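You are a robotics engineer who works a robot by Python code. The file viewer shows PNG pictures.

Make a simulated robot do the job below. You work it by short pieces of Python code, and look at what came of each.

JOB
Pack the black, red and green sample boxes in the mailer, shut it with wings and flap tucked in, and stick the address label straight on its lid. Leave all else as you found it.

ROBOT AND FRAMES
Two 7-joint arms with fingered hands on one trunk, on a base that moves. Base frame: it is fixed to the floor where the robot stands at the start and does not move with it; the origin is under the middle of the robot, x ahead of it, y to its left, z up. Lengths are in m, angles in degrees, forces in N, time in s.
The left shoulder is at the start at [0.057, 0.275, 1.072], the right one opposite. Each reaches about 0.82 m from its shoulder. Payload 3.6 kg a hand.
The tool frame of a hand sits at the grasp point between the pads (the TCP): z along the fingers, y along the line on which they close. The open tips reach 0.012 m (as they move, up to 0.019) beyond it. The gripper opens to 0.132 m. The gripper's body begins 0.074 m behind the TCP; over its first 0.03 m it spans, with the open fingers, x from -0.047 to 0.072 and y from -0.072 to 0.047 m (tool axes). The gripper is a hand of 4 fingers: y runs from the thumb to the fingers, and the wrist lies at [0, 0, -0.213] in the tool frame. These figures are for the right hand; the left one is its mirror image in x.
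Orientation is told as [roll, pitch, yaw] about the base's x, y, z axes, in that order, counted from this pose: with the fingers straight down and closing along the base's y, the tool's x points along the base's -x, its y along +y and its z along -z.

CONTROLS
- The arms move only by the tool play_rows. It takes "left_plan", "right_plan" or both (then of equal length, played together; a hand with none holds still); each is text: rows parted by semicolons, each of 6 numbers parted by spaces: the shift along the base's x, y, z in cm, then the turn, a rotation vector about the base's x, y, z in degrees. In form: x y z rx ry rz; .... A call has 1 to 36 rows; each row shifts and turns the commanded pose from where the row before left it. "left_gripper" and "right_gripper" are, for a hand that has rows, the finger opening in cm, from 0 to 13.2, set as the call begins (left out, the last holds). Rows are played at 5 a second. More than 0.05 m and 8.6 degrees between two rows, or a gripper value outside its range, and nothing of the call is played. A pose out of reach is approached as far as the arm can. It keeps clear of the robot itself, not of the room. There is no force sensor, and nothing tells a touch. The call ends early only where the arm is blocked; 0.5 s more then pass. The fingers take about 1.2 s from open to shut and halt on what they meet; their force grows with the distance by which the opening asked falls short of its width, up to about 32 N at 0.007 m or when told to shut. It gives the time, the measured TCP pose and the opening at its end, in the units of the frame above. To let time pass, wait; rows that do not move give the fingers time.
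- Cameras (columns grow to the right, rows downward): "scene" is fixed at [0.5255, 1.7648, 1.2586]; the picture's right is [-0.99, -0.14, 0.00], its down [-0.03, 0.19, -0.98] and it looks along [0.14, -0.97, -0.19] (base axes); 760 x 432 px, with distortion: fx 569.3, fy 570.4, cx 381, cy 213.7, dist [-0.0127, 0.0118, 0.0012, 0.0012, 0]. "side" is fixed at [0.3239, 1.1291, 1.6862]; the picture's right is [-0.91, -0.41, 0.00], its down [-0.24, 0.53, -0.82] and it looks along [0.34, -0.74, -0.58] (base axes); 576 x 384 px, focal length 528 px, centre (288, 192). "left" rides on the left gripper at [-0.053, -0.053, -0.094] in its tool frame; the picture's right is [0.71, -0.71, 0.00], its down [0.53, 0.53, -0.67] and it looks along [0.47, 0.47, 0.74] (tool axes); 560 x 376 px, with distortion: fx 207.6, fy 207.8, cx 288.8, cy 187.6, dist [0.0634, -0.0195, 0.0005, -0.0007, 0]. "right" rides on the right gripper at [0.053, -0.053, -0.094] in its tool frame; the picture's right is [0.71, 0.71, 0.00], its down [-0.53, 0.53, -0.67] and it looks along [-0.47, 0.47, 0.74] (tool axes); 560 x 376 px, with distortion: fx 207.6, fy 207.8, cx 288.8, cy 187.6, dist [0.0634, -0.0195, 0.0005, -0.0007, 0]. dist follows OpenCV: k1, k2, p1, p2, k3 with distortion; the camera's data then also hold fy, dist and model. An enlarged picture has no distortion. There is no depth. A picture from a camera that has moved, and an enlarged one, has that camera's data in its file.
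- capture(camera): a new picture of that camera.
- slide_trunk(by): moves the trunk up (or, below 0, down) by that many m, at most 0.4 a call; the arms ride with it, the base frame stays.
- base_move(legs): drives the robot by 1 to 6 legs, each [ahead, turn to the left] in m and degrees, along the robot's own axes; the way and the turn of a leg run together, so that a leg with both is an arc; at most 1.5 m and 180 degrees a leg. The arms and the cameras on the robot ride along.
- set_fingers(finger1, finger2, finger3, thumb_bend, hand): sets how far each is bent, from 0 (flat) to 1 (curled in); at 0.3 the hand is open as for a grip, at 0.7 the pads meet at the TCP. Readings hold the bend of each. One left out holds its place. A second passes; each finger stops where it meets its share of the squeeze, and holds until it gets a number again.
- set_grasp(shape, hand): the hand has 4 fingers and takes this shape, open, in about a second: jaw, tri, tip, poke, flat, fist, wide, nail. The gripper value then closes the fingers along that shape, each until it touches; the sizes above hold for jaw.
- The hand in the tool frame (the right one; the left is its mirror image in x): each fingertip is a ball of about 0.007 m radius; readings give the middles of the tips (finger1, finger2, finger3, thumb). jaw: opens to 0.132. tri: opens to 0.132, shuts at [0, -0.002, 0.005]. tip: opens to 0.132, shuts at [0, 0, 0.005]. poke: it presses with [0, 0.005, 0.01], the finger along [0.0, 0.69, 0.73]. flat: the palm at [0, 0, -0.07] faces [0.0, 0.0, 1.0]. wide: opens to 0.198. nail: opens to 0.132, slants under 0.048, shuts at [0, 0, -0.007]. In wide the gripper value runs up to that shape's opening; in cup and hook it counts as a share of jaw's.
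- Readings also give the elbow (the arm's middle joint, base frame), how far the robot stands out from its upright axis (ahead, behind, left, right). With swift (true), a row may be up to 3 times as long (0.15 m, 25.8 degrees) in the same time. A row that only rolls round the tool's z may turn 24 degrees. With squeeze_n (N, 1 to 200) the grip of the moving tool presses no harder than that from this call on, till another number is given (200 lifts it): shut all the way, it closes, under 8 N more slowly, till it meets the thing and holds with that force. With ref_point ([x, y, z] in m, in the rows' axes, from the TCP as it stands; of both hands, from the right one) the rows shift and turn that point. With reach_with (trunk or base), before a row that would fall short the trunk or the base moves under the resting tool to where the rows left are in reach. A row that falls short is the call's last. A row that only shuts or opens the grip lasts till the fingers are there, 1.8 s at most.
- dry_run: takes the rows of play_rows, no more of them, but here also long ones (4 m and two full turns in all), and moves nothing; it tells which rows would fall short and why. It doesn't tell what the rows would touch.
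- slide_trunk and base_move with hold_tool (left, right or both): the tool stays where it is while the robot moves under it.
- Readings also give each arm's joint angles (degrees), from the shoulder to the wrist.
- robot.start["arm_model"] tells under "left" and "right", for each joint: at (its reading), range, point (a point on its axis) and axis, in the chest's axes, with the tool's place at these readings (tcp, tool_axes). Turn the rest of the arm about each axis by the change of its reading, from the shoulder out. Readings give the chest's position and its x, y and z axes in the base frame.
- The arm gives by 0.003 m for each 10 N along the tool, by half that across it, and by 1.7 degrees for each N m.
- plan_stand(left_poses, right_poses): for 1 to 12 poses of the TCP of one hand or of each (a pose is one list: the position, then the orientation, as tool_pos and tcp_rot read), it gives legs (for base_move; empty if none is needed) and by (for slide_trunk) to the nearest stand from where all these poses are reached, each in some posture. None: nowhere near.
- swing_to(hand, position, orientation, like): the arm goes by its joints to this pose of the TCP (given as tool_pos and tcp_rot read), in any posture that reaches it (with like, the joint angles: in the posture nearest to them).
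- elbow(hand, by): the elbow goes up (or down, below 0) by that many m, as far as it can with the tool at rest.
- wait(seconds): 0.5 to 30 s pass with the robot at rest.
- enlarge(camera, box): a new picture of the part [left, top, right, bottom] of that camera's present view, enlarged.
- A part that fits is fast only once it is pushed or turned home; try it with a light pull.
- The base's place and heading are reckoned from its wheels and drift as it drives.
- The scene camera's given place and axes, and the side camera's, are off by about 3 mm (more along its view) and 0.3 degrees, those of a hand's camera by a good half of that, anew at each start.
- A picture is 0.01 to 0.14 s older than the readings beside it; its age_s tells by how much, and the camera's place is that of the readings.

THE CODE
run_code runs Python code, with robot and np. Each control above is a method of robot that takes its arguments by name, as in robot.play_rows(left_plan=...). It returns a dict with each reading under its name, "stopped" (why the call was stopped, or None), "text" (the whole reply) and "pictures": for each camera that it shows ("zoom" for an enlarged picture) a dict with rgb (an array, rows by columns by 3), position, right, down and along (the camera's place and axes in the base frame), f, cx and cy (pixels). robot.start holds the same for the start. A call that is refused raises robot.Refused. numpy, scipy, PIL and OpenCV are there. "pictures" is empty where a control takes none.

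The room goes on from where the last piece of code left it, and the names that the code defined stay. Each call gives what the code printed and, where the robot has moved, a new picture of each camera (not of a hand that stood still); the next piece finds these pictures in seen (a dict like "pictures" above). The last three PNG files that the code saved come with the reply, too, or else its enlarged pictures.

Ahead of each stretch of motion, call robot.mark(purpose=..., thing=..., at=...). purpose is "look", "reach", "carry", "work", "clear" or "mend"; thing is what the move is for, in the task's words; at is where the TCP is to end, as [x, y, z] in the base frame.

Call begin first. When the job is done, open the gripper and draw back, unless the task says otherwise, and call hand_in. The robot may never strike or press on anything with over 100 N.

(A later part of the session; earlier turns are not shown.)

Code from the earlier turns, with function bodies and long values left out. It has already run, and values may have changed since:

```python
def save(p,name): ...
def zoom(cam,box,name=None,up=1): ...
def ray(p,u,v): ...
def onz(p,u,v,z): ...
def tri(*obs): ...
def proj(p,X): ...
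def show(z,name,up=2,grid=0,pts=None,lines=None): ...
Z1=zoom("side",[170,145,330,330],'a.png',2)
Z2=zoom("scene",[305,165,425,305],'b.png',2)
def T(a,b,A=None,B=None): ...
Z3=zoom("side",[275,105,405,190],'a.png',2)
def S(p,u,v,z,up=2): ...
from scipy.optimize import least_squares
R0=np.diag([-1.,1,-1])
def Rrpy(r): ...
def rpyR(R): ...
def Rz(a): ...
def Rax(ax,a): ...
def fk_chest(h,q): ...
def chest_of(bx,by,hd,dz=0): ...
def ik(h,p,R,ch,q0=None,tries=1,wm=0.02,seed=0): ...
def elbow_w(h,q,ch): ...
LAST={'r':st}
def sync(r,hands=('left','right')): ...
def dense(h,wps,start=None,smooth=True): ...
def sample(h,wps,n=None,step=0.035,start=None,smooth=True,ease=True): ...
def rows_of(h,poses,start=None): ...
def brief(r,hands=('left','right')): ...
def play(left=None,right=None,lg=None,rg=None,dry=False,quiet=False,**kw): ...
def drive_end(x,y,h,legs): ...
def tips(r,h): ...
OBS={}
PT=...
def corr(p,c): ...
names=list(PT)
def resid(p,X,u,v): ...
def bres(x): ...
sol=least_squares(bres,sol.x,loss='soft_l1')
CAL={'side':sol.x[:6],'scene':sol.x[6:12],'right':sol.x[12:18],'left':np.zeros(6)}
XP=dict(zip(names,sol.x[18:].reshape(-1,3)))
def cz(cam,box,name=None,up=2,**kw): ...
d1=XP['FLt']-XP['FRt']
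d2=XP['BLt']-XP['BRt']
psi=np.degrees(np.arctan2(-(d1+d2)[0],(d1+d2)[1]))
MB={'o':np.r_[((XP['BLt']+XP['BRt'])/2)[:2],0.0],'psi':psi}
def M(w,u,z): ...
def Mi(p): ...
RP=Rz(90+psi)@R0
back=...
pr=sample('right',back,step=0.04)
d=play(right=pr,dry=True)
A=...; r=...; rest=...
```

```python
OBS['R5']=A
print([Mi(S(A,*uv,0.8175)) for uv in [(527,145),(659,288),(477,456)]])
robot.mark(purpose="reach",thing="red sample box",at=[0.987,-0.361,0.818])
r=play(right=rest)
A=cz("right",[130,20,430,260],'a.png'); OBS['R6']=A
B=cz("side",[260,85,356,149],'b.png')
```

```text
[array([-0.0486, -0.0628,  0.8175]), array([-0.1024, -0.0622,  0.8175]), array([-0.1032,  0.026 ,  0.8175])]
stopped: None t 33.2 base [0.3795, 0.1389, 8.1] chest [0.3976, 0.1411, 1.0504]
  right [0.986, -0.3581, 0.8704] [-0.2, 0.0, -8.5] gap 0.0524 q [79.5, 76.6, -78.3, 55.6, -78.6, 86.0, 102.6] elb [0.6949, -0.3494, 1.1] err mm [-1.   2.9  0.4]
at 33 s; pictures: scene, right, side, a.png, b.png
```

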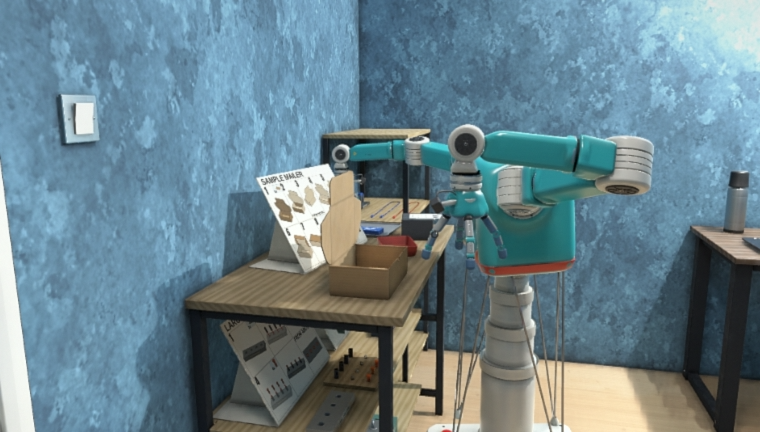

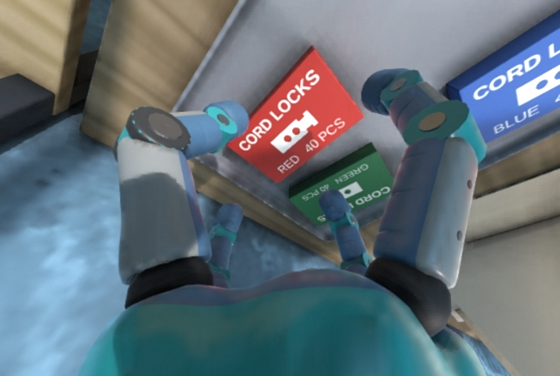

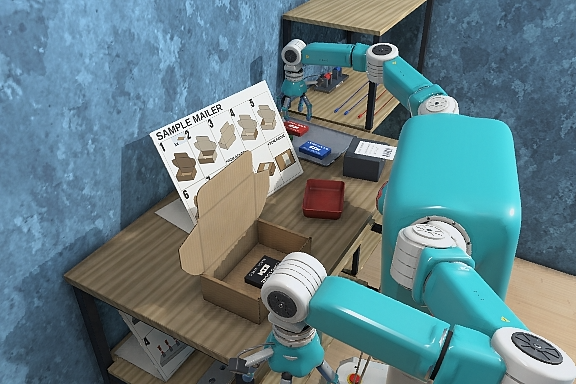

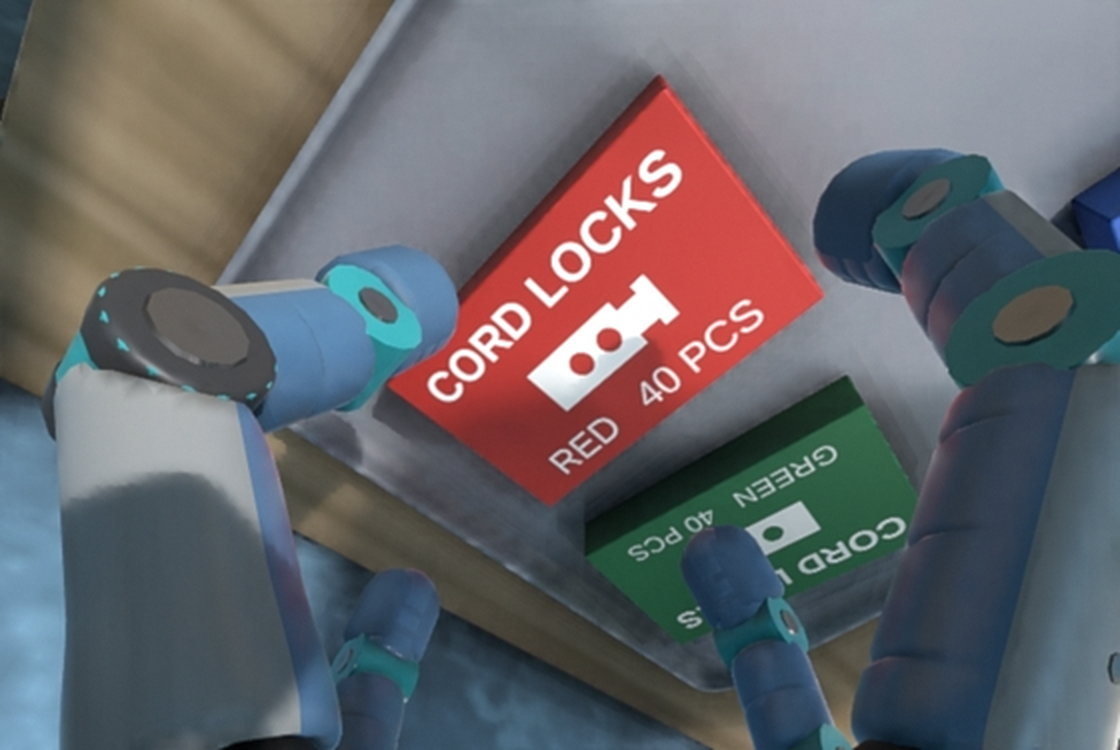

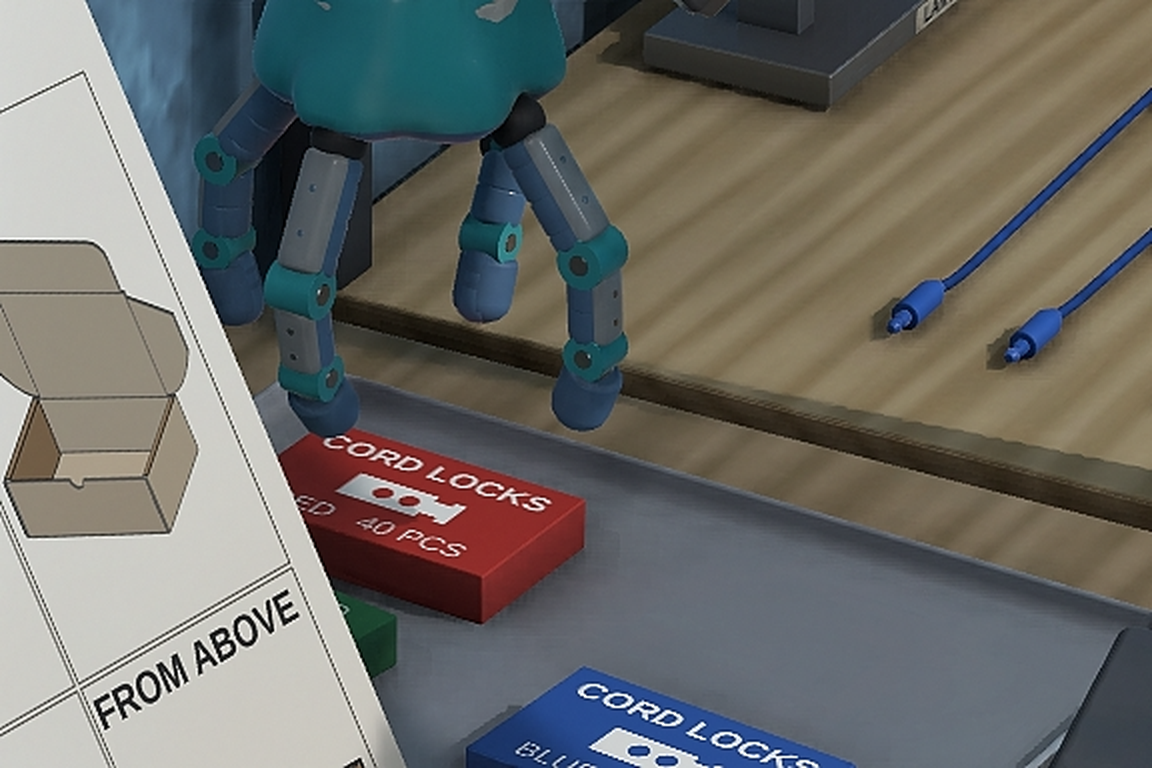

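```python
for z in (0.816,0.8175):
    rc=np.array([S(A,*uv,z) for uv in [(663,88),(824,294),(549,505),(387,383)]]); gc=np.array([S(A,*uv,z) for uv in [(865,402),(585,554),(674,643)]])
    print(rc,rc.mean(0),np.linalg.norm(rc-np.roll(rc,1,0),axis=1),np.degrees(np.arctan2(*(rc[2]+rc[3]-rc[0]-rc[1])[[1,0]])))
    print(gc,(gc[0]+gc[2])/2,np.degrees(np.arctan2(*(gc[1]-gc[0])[[1,0]])))
```

```text
[[ 0.9373 -0.3785  0.816 ]
 [ 0.9456 -0.3228  0.816 ]
 [ 1.0355 -0.3373  0.816 ]
 [ 1.0264 -0.3929  0.816 ]] [ 0.9862 -0.3579  0.816 ] [0.0903 0.0563 0.091  0.0564] -9.159753099396898
[[ 0.9582 -0.2919  0.816 ]
 [ 1.0455 -0.3168  0.816 ]
 [ 1.0626 -0.2646  0.816 ]] [ 1.0104 -0.2782  0.816 ] -15.93275141893428
[[ 0.9371 -0.3787  0.8175]
 [ 0.9454 -0.3236  0.8175]
 [ 1.0344 -0.3379  0.8175]
 [ 1.0254 -0.393   0.8175]] [ 0.9856 -0.3583  0.8175] [0.0894 0.0557 0.0901 0.0558] -9.15975309939686
[[ 0.9579 -0.2931  0.8175]
 [ 1.0443 -0.3177  0.8175]
 [ 1.0613 -0.266   0.8175]] [ 1.0096 -0.2795  0.8175] -15.93275141893429
at 33 s; pictures: none, as the robot has not moved
```

```python
RR=Rz(-9.2)@R0
pr=sample('right',[([0.986,-0.3638,0.84],RR),([0.986,-0.3638,0.8178],RR)],step=0.02)
r=play(right=pr)
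A=cz("right",[130,20,430,260],'a.png')
B=cz("side",[260,85,356,149],'b.png')
```

```text
stopped: None t 34.3 base [0.3795, 0.1389, 8.1] chest [0.3979, 0.1409, 1.0504]
  right [0.9862, -0.3626, 0.8165] [-0.2, -0.1, -9.0] gap 0.0524 q [73.9, 74.6, -78.6, 54.6, -78.3, 80.0, 102.2] elb [0.6978, -0.3488, 1.0771] err mm [ 0.2  1.2 -1.3]
at 34 s; pictures: scene, right, side, a.png, b.png
```

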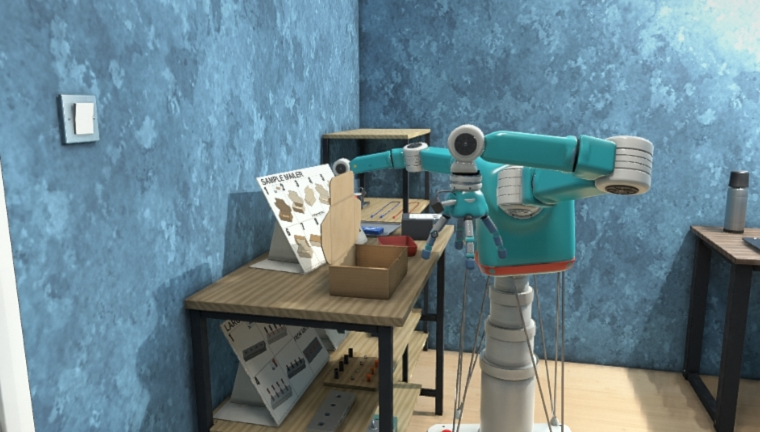

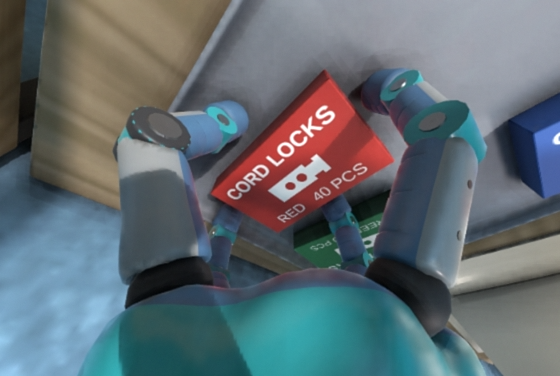

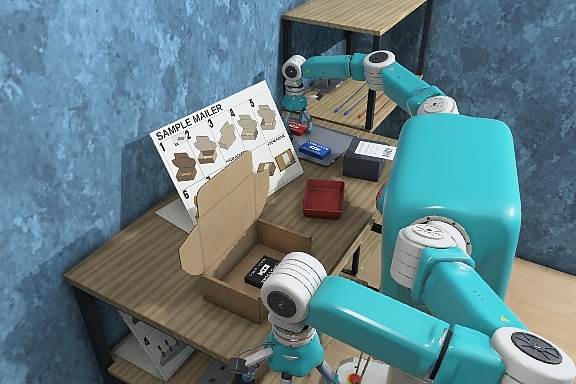

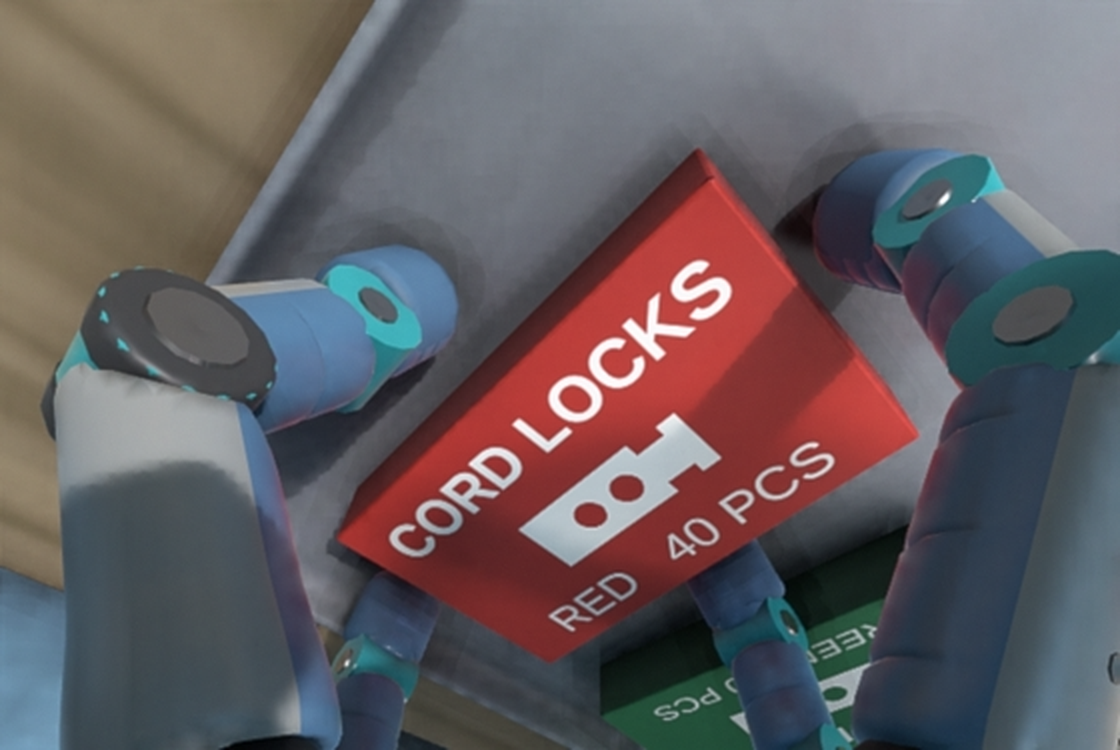

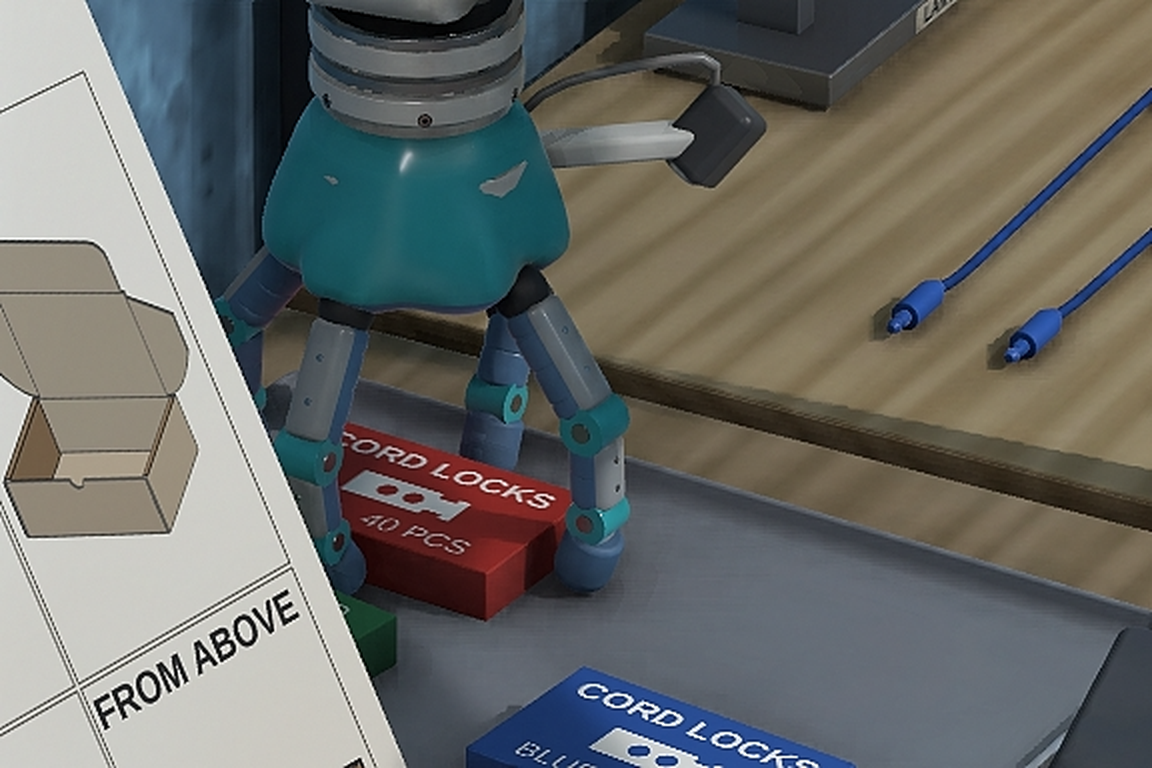

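```python
r=play(right=[(np.array([0.986,-0.3638,0.8185]),RR)],rg=4.0,squeeze_n=12); print(r['right_fingertips'],r['right_bend']); zg=r['right_tool_pos'][2]
robot.mark(purpose="carry",thing="red sample box",at=list(M(-0.076,-0.016,0.834)))
carry=[([0.98,-0.363,0.87],RR),([0.92,-0.34,0.905],Rz(-3)@R0),([0.80,-0.20,0.93],Rz(28)@R0),([0.737,0.10,0.938],Rz(80)@R0),([0.746,0.25,0.935],RP),(M(-0.076,-0.016,0.895),RP)]
pr=sample('right',carry,step=0.036); print(len(pr))
ft=np.array(r['right_fingertips'])
if ft[0,0]-ft[2,0]>0.09:
    r=play(right=pr); print(r['right_fingertips'],Mi(r['right_tool_pos']))
    A=cz("right",[130,20,430,260],'a.png'); cz("scene",[310,160,450,300],'b.png')
```

```text
stopped: None t 34.9 base [0.3795, 0.1389, 8.1] chest [0.3978, 0.141, 1.0504]
  right [0.986, -0.3642, 0.8174] [-0.2, -0.2, -9.0] gap 0.0606 q [73.9, 74.8, -78.6, 54.8, -78.3, 80.0, 102.2] elb [0.697, -0.3525, 1.0754] err mm [ 0.  -0.4 -1.1]
[[0.0497, 0.0005, 0.0049], [-0.0004, 0.0343, 0.006], [-0.05, -0.0004, 0.0048], [0.0001, -0.0317, 0.0059]] [0.44, 0.53, 0.44, 0.55]
30
stopped: None t 41.4 base [0.3795, 0.1389, 8.1] chest [0.3978, 0.1398, 1.0471]
  right [0.7575, 0.3245, 0.8967] [0.2, 0.0, 84.5] gap 0.0618 q [109.1, 4.9, -77.1, 67.3, -78.1, 87.2, 97.9] elb [0.7438, 0.0364, 1.1193] err mm [-0.6 -0.1  1.7]
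[[0.0488, 0.0002, 0.0052], [-0.0005, 0.0325, 0.005], [-0.0493, 0.0011, 0.0046], [-0.0002, -0.031, 0.0053]] [-0.0766 -0.0161  0.8967]
at 41 s; pictures: scene, right, side, a.png, b.png
```

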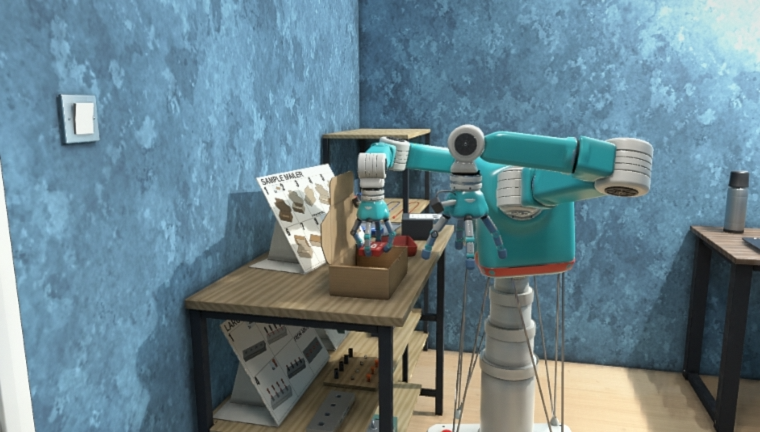

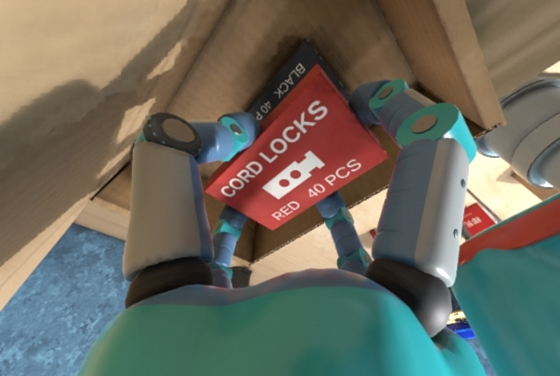

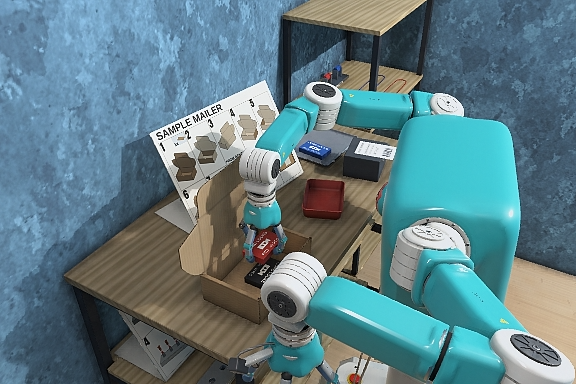

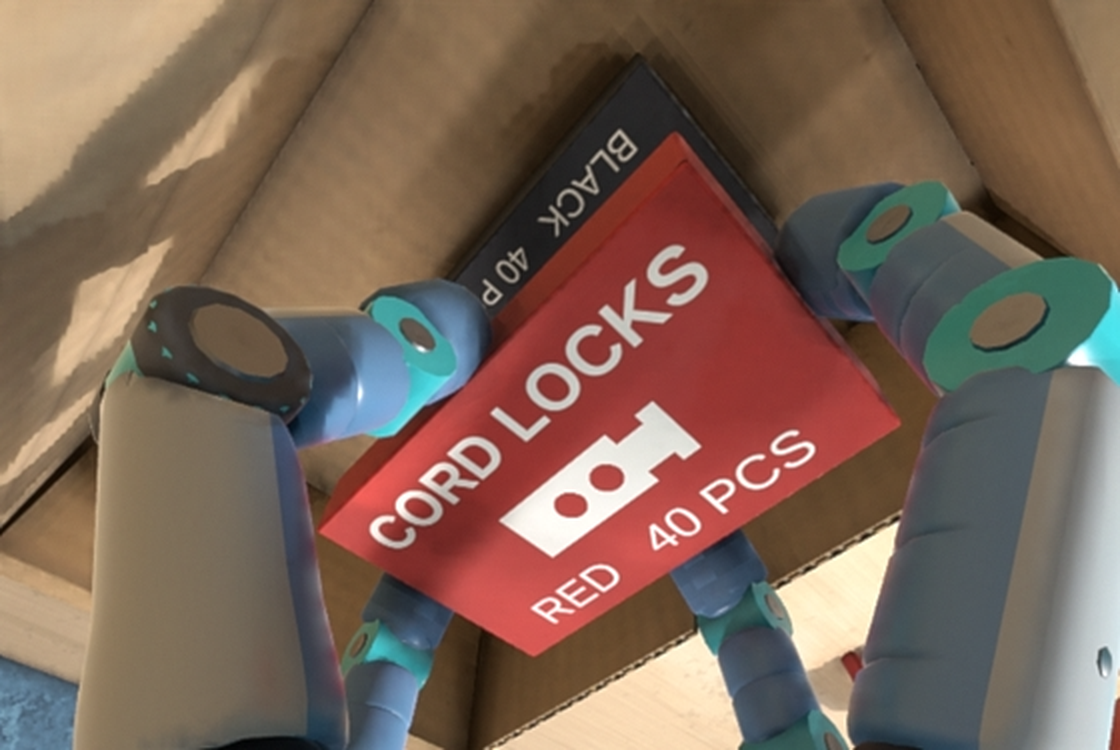

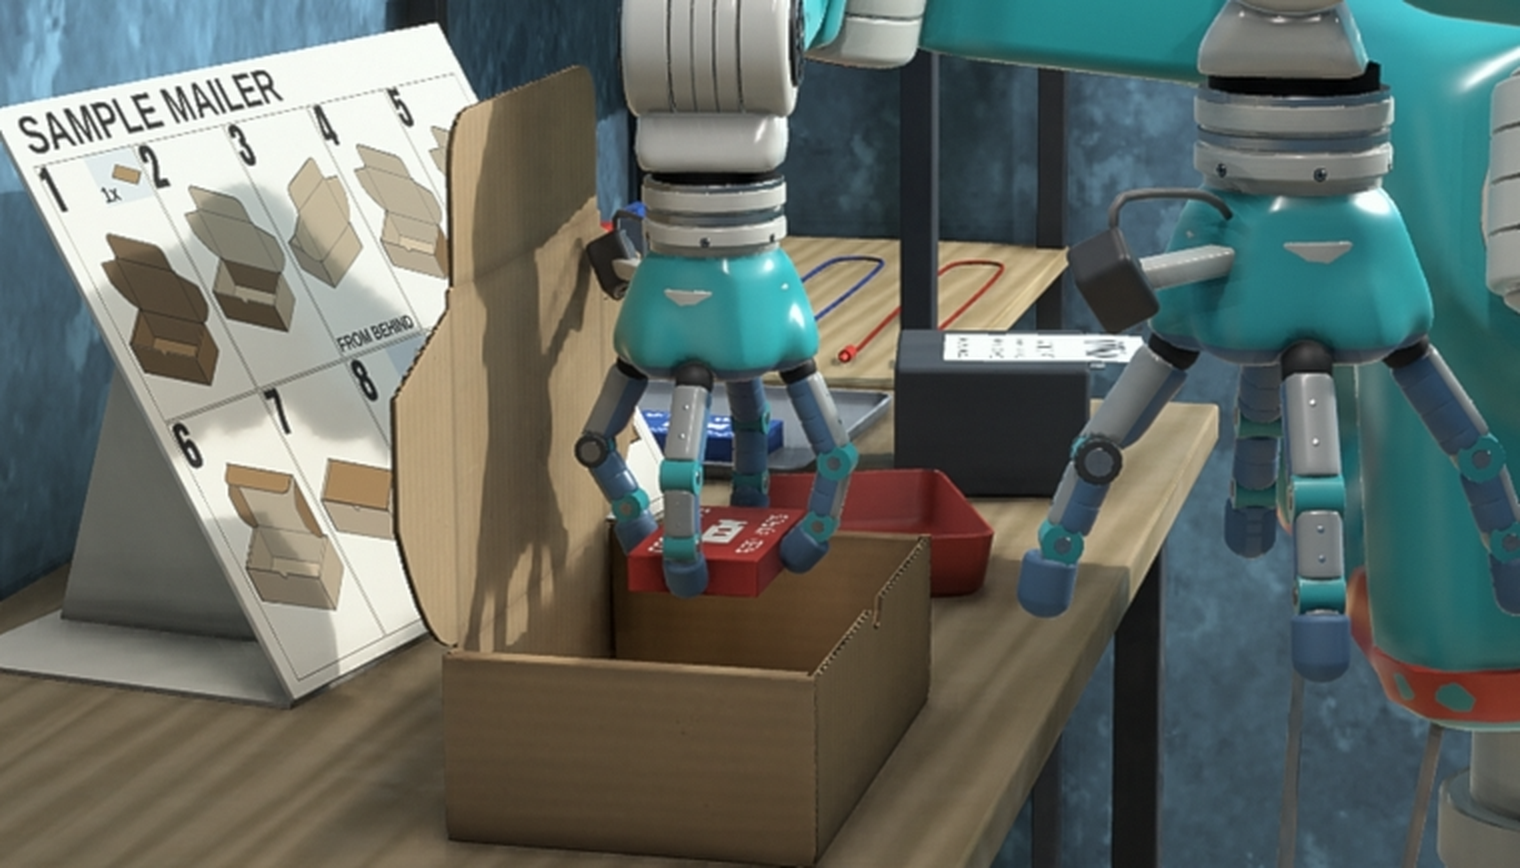

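```python
pr=sample('right',[(M(-0.076,-0.017,0.832),RP)],step=0.02)
r=play(right=pr); print(Mi(r['right_tool_pos']))
robot.mark(purpose="clear",thing="red sample box",at=list(M(-0.076,-0.017,0.92)))
r=robot.set_fingers(finger1=0.40,finger2=0.50,finger3=0.40,thumb_bend=0.51,hand="right"); print(r['right_fingertips'],r['right_bend'])
RG=Rz(-16)@R0
back=[(M(-0.076,-0.017,0.89),RP),([0.748,0.27,0.925],RP),([0.737,0.10,0.935],Rz(76)@R0),([0.80,-0.20,0.925],Rz(20)@R0),([0.93,-0.288,0.895],Rz(-10)@R0),([1.009,-0.282,0.865],RG)]
pr=sample('right',back,step=0.04); print(len(pr)); d=play(right=pr,dry=True)
if 'every row is in reach' in d['text']:
    r=play(right=pr[:5]); A5=cz("right",[130,20,430,260],'c.png')
    robot.mark(purpose="reach",thing="green sample box",at=[1.009,-0.282,0.818])
    r=play(right=pr[5:])
    A=cz("right",[130,20,430,260],'a.png'); OBS['R7']=A
```

```text
stopped: None t 42.6 base [0.3795, 0.1389, 8.1] chest [0.3978, 0.1399, 1.0471]
  right [0.7573, 0.3246, 0.8332] [0.1, 0.0, 84.5] gap 0.0618 q [103.6, 2.7, -81.8, 67.9, -82.2, 81.6, 98.7] elb [0.7453, 0.0345, 1.0852] err mm [-0.7  1.   1.2]
[-0.0768 -0.016   0.8332]
[[0.0573, -0.0002, 0.0046], [-0.0004, 0.0393, 0.0054], [-0.0567, -0.0004, 0.0048], [0.0, -0.0373, 0.0045]] [0.4, 0.5, 0.4, 0.5]
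28
every row is in reach
right fingertips at the last pose, as now bent (base frame): [[0.953, -0.266, 0.862], [1.019, -0.243, 0.862], [1.063, -0.298, 0.862], [0.998, -0.318, 0.862]]
stopped: None t 45.2 base [0.3795, 0.1389, 8.1] chest [0.3977, 0.1402, 1.0471]
  right [0.7464, 0.276, 0.926] [0.0, 0.0, 84.4] gap 0.0526 q [109.6, 15.2, -75.3, 83.0, -76.1, 88.1, 104.2] elb [0.7594, -0.0131, 1.1433] err mm [-2.6 -1.7  2.6]
stopped: None t 50.3 base [0.3795, 0.1389, 8.1] chest [0.3977, 0.1398, 1.0468]
  right [1.0074, -0.2831, 0.8667] [-0.2, -0.1, -15.9] gap 0.0526 q [83.8, 70.9, -80.8, 59.4, -78.9, 85.6, 120.0] elb [0.7156, -0.3252, 1.0985] err mm [-1.6 -1.1  1.7]
at 50 s; pictures: scene, right, side, c.png, a.png
```

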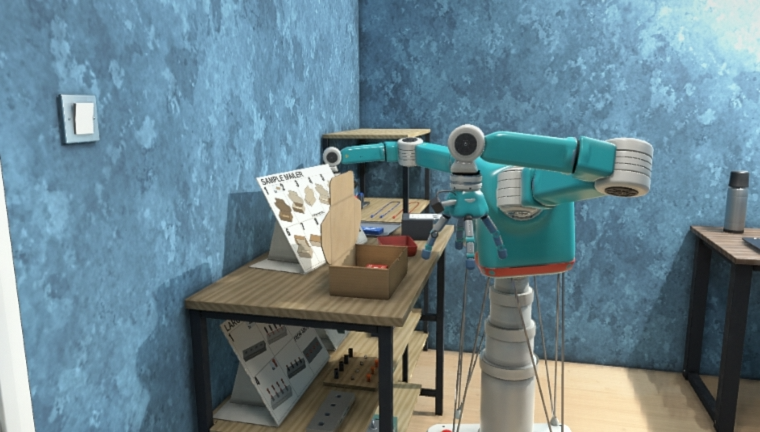

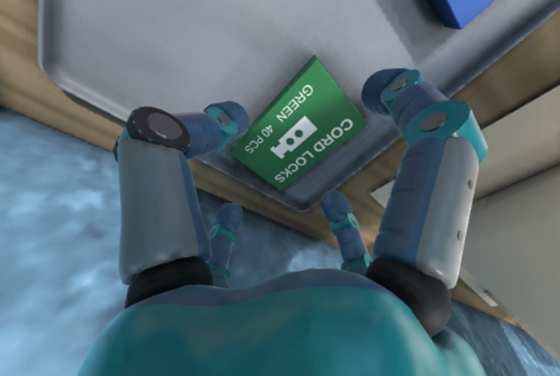

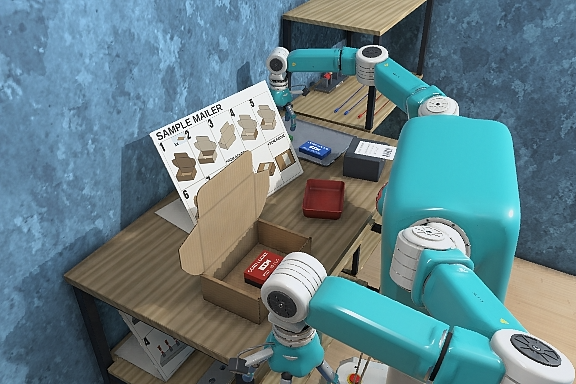

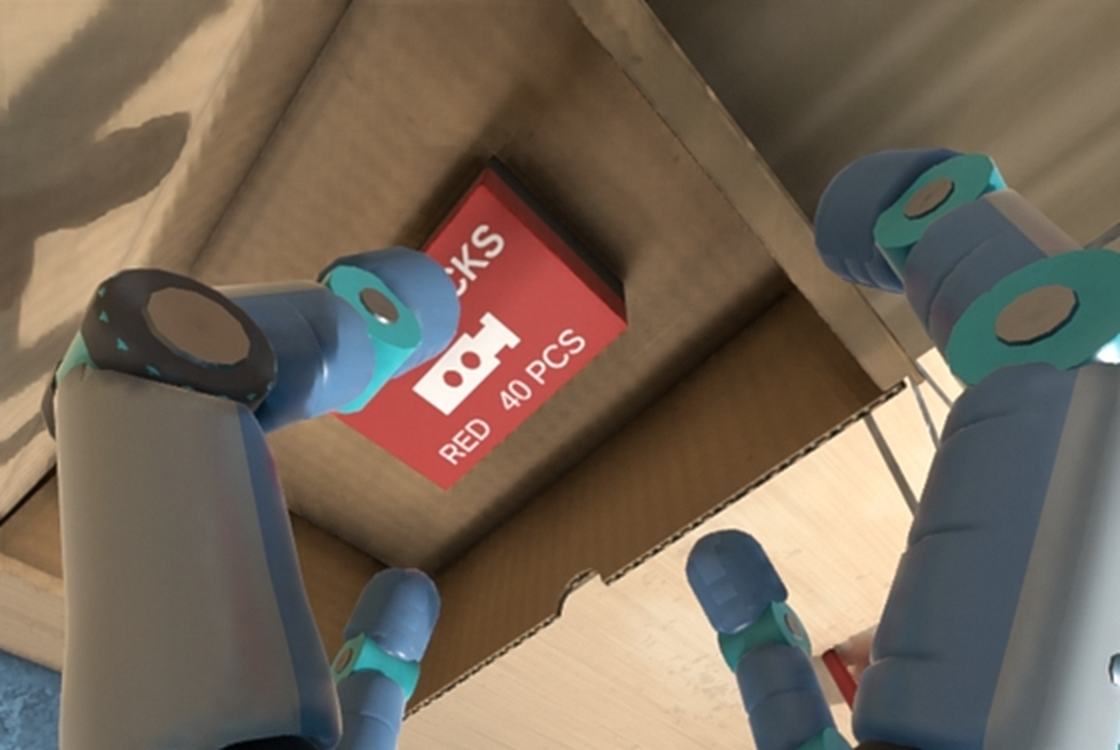

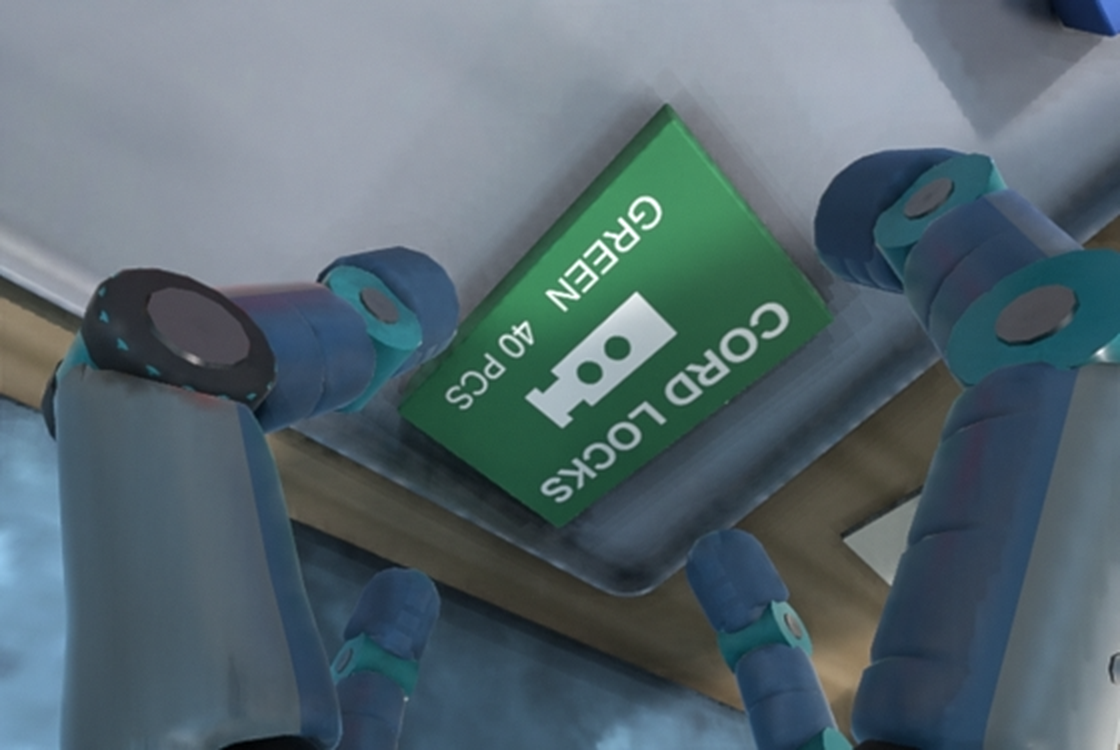

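```python
gc=np.array([S(A,*uv,0.817) for uv in [(671,118),(832,318),(562,527),(398,408)]]); c=gc.mean(0); yw=np.degrees(np.arctan2(*(gc[2]+gc[3]-gc[0]-gc[1])[[1,0]]))
print(gc,c,np.linalg.norm(gc-np.roll(gc,1,0),axis=1),yw)
for uv in [(300,425),(480,527),(600,588),(700,545),(860,422)]:
    print([Rz(-yw)@(S(A,*uv,z)-c) for z in (0.808,0.812)])
# rim height from side view
print(T((20,280),(0,0),A,A)[0] if False else '')
print([S(corr(Z3,CAL['side']),*uv,0.811) for uv in [(100,103),(400,190),(730,290),(470,540)]])
```

```text
[[ 0.9581 -0.293   0.817 ]
 [ 0.9732 -0.239   0.817 ]
 [ 1.0602 -0.2625  0.817 ]
 [ 1.0443 -0.3173  0.817 ]] [ 1.0089 -0.278   0.817 ] [0.0896 0.0561 0.09   0.0571] -15.461029602328649
[array([ 0.0742, -0.0427, -0.009 ]), array([ 0.0708, -0.0431, -0.005 ])]
[array([ 0.0694,  0.0159, -0.009 ]), array([ 0.0662,  0.014 , -0.005 ])]
[array([ 0.0629,  0.0623, -0.009 ]), array([ 0.0598,  0.0592, -0.005 ])]
[array([ 0.0263,  0.0705, -0.009 ]), array([ 0.0242,  0.0671, -0.005 ])]
[array([-0.0335,  0.0649, -0.009 ]), array([-0.034 ,  0.0617, -0.005 ])]

[array([ 1.0475, -0.4299,  0.811 ]), array([ 0.9087, -0.4125,  0.811 ]), array([ 0.7647, -0.3915,  0.811 ]), array([ 0.7902, -0.1826,  0.811 ])]
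at 50 s; pictures: none, as the robot has not moved
```

```python
RG=Rz(-15.5)@R0
pr=sample('right',[([1.008,-0.278,0.84],RG),([1.008,-0.278,0.8178],RG)],step=0.02)
r=play(right=pr)
A=cz("right",[130,20,430,260],'a.png')
```

```text
stopped: None t 51.5 base [0.3795, 0.1389, 8.1] chest [0.3977, 0.1398, 1.0468]
  right [1.0082, -0.2798, 0.8173] [-0.2, -0.2, -15.5] gap 0.0526 q [79.3, 68.7, -81.3, 59.1, -79.5, 80.3, 120.0] elb [0.7258, -0.3213, 1.0758] err mm [ 0.2 -1.8 -0.5]
at 51 s; pictures: scene, right, side, a.png
```

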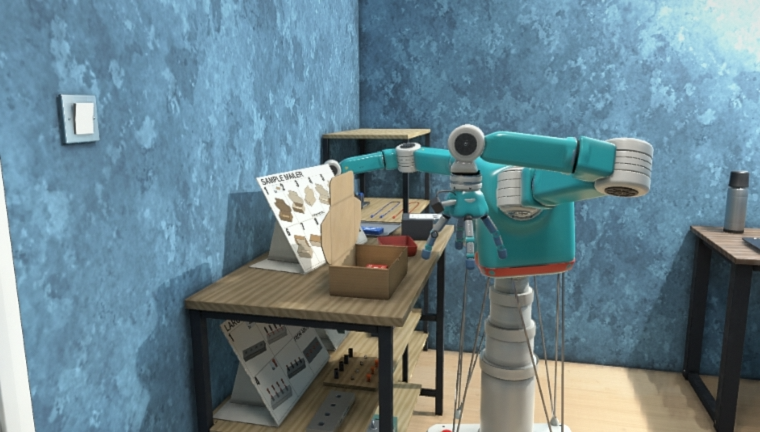

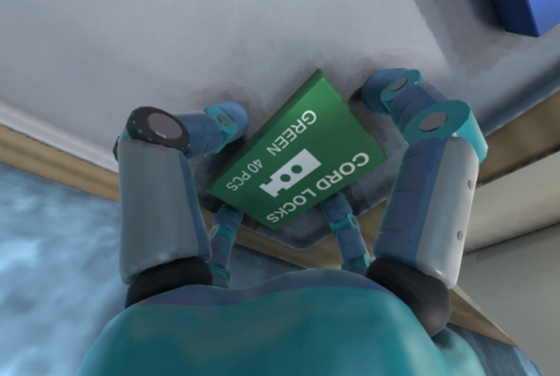

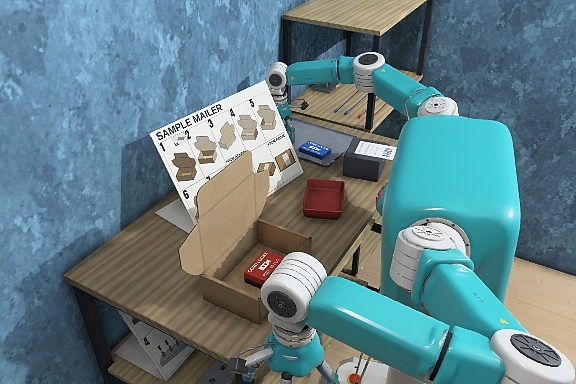

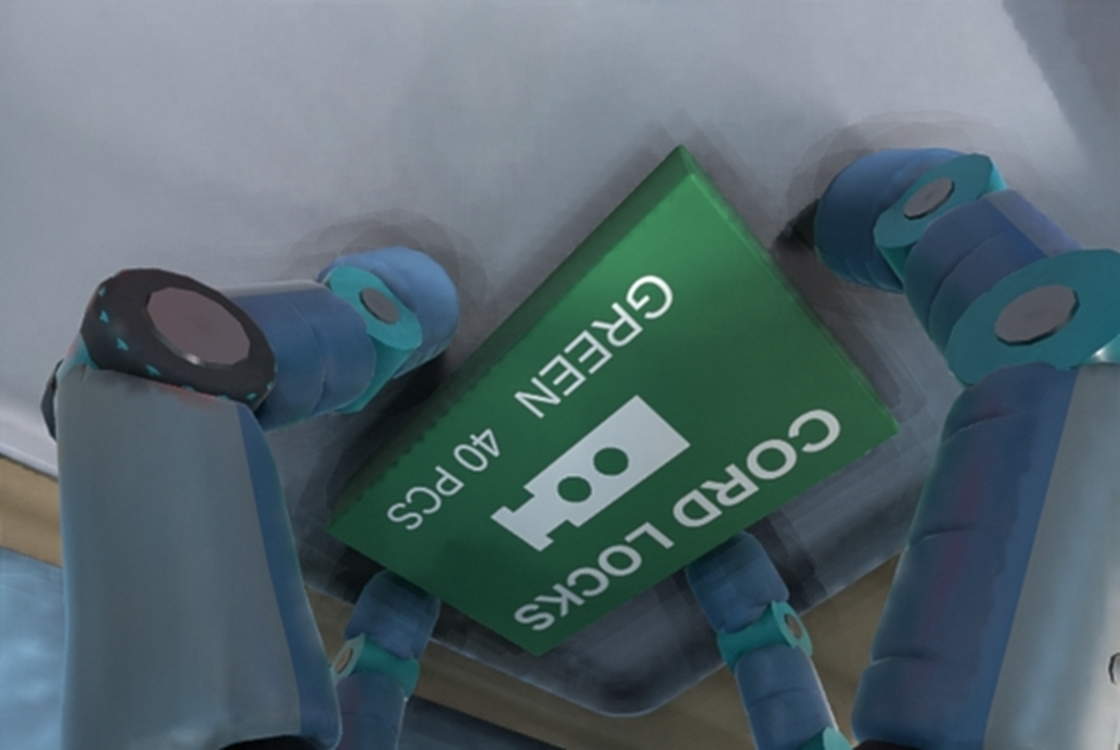

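```python
r=play(right=[(np.array([1.008,-0.278,0.8178]),RG)],rg=4.0,squeeze_n=12); print(r['right_fingertips'],r['right_bend'])
robot.mark(purpose="carry",thing="green sample box",at=list(M(-0.076,-0.017,0.848)))
carry=[([1.003,-0.282,0.865],RG),([0.93,-0.288,0.90],Rz(-9)@R0),([0.80,-0.20,0.93],Rz(22)@R0),([0.737,0.10,0.938],Rz(78)@R0),([0.746,0.25,0.935],RP),(M(-0.076,-0.017,0.895),RP)]
pr=sample('right',carry,step=0.036); print(len(pr))
ft=np.array(r['right_fingertips'])
if ft[0,0]-ft[2,0]>0.09:
    r=play(right=pr); print(r['right_fingertips'],Mi(r['right_tool_pos']))
    A=cz("right",[130,20,430,260],'a.png'); cz("scene",[310,160,450,300],'b.png')
```

```text
stopped: None t 52.1 base [0.3795, 0.1389, 8.1] chest [0.3978, 0.1398, 1.0468]
  right [1.0081, -0.2798, 0.8176] [-0.2, -0.2, -15.5] gap 0.0605 q [79.3, 68.8, -81.2, 59.1, -79.5, 80.4, 120.0] elb [0.7258, -0.3213, 1.0758] err mm [ 0.1 -1.8 -0.2]
[[0.0483, 0.0002, 0.0052], [0.0006, 0.0345, 0.006], [-0.0504, -0.0008, 0.0047], [-0.0001, -0.0311, 0.0061]] [0.44, 0.53, 0.44, 0.56]
31
stopped: None t 58.8 base [0.3795, 0.1389, 8.1] chest [0.3985, 0.1408, 1.0486]
  right [0.7566, 0.3224, 0.8976] [-0.2, -0.1, 84.9] gap 0.062 q [108.5, 5.1, -76.9, 68.4, -79.0, 87.3, 98.4] elb [0.7412, 0.0328, 1.1197] err mm [-1.4 -1.2  2.6]
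[[0.0482, -0.0003, 0.0054], [-0.0003, 0.0333, 0.0048], [-0.049, 0.0006, 0.0055], [-0.0005, -0.03, 0.0047]] [-0.0773 -0.0183  0.8976]
at 59 s; pictures: scene, right, side, a.png, b.png
```

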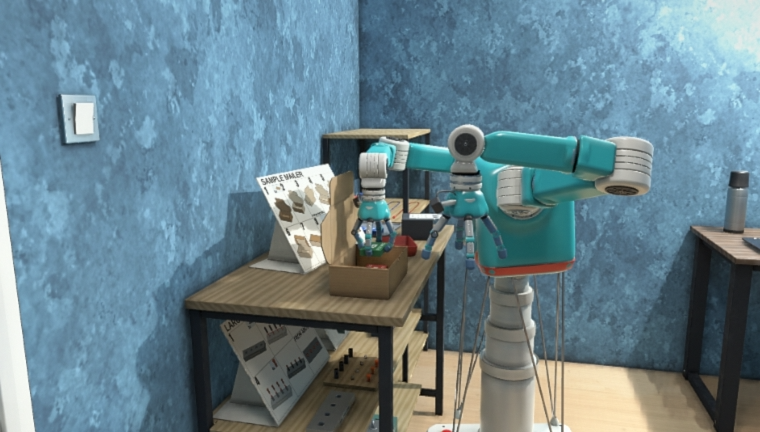

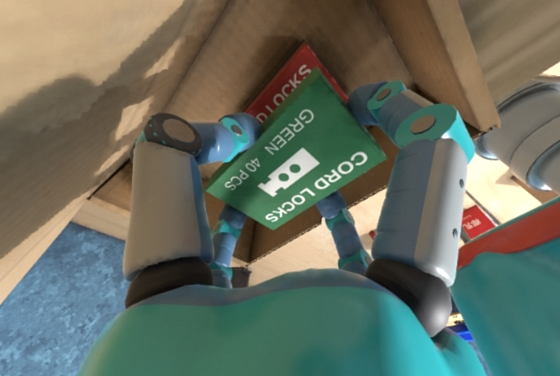

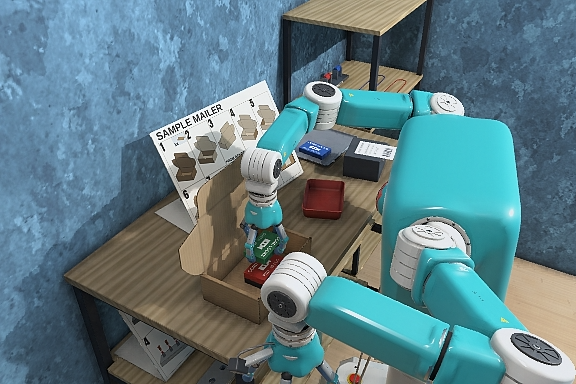

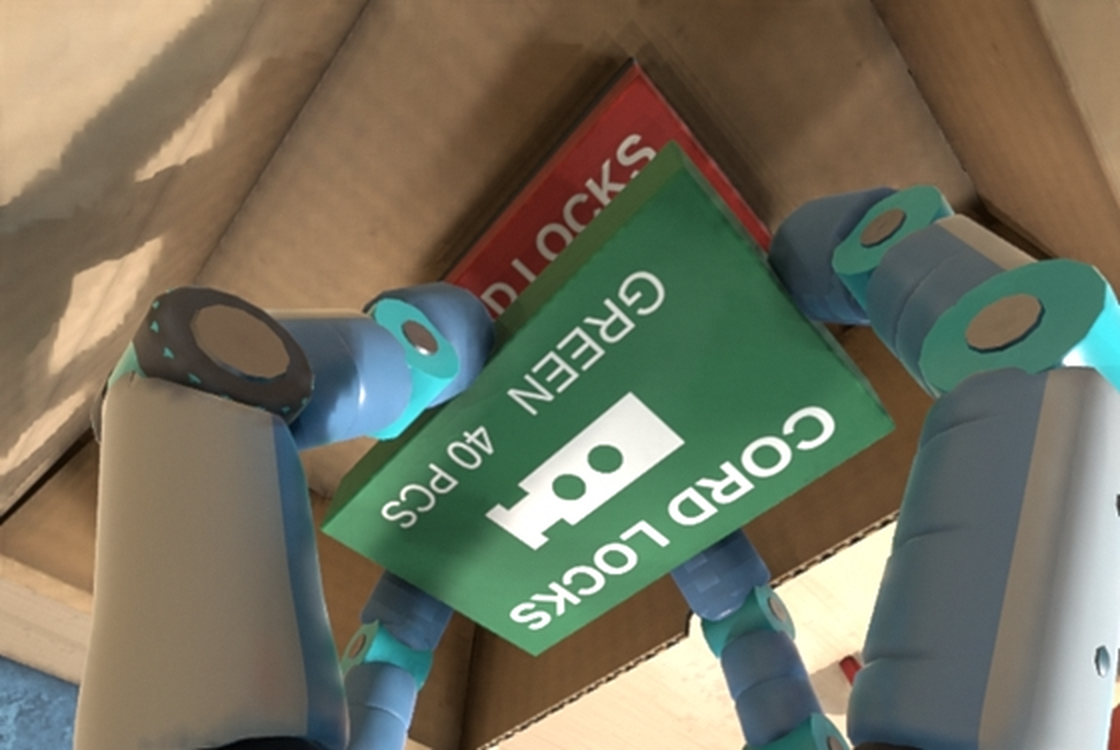

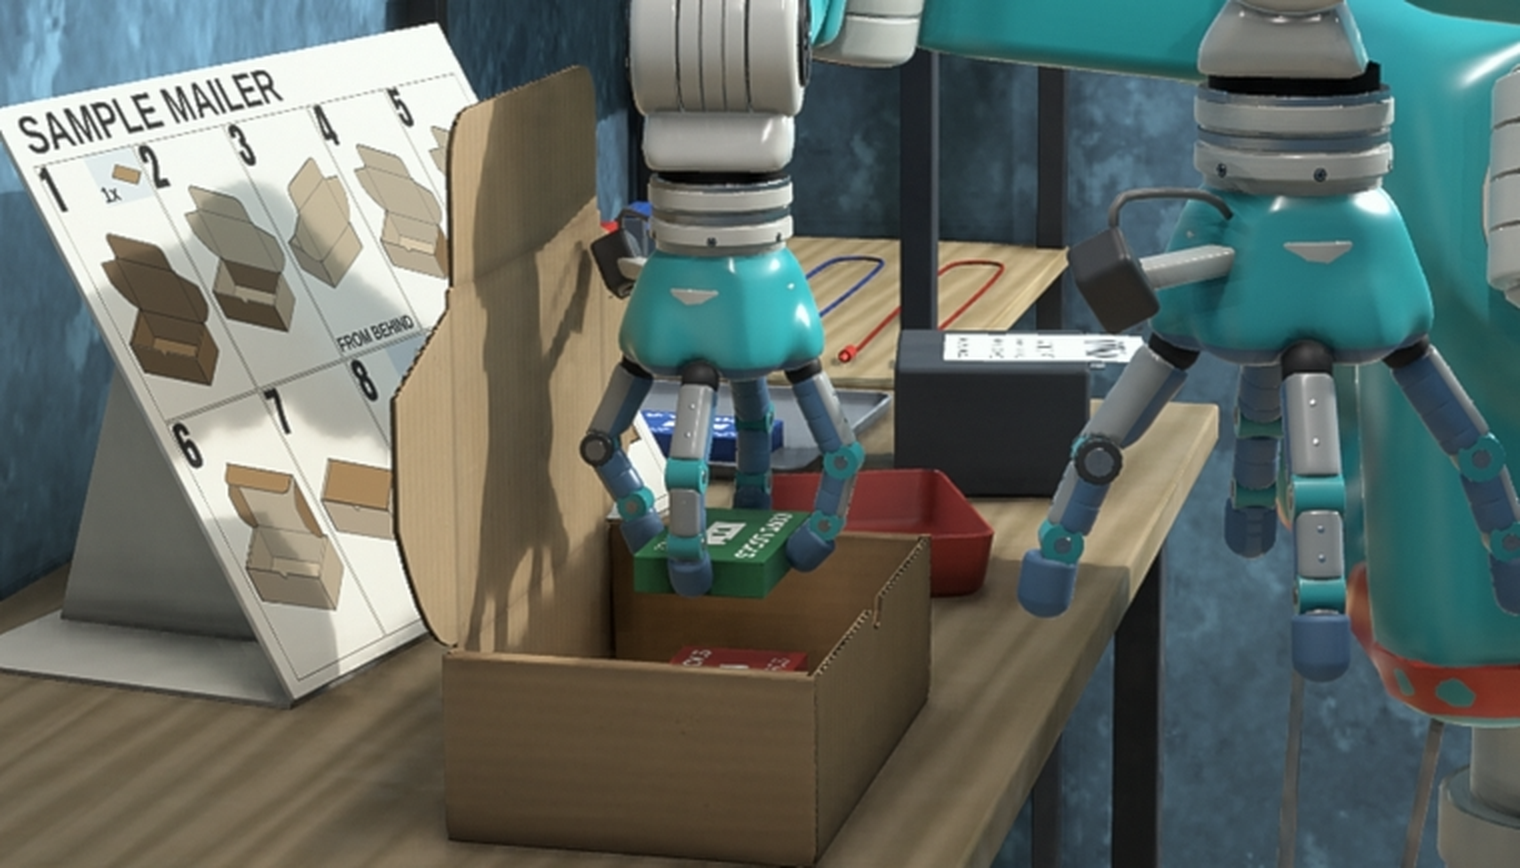

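```python
pr=sample('right',[(M(-0.0745,-0.016,0.8465),RP)],step=0.02)
r=play(right=pr); print(Mi(r['right_tool_pos']))
robot.mark(purpose="clear",thing="green sample box",at=list(M(-0.0745,-0.016,0.90)))
r=robot.set_fingers(finger1=0.40,finger2=0.50,finger3=0.40,thumb_bend=0.51,hand="right"); LAST['r']=r; print(r['right_fingertips'],r['right_bend'])
A=cz("right",[130,20,430,260],'a.png')
```

```text
stopped: None t 59.9 base [0.3795, 0.1389, 8.1] chest [0.3981, 0.1407, 1.0487]
  right [0.7583, 0.3238, 0.8486] [-0.2, -0.2, 84.8] gap 0.062 q [104.4, 3.5, -80.4, 68.5, -82.1, 83.1, 98.7] elb [0.7468, 0.0322, 1.0963] err mm [-1.3 -0.6  2.1]
[-0.0757 -0.0167  0.8486]
[[0.0575, -0.0004, 0.0047], [0.0001, 0.04, 0.0041], [-0.0561, -0.0005, 0.0055], [-0.001, -0.0377, 0.0048]] [0.4, 0.5, 0.4, 0.51]
at 61 s; pictures: scene, right, side, a.png
```

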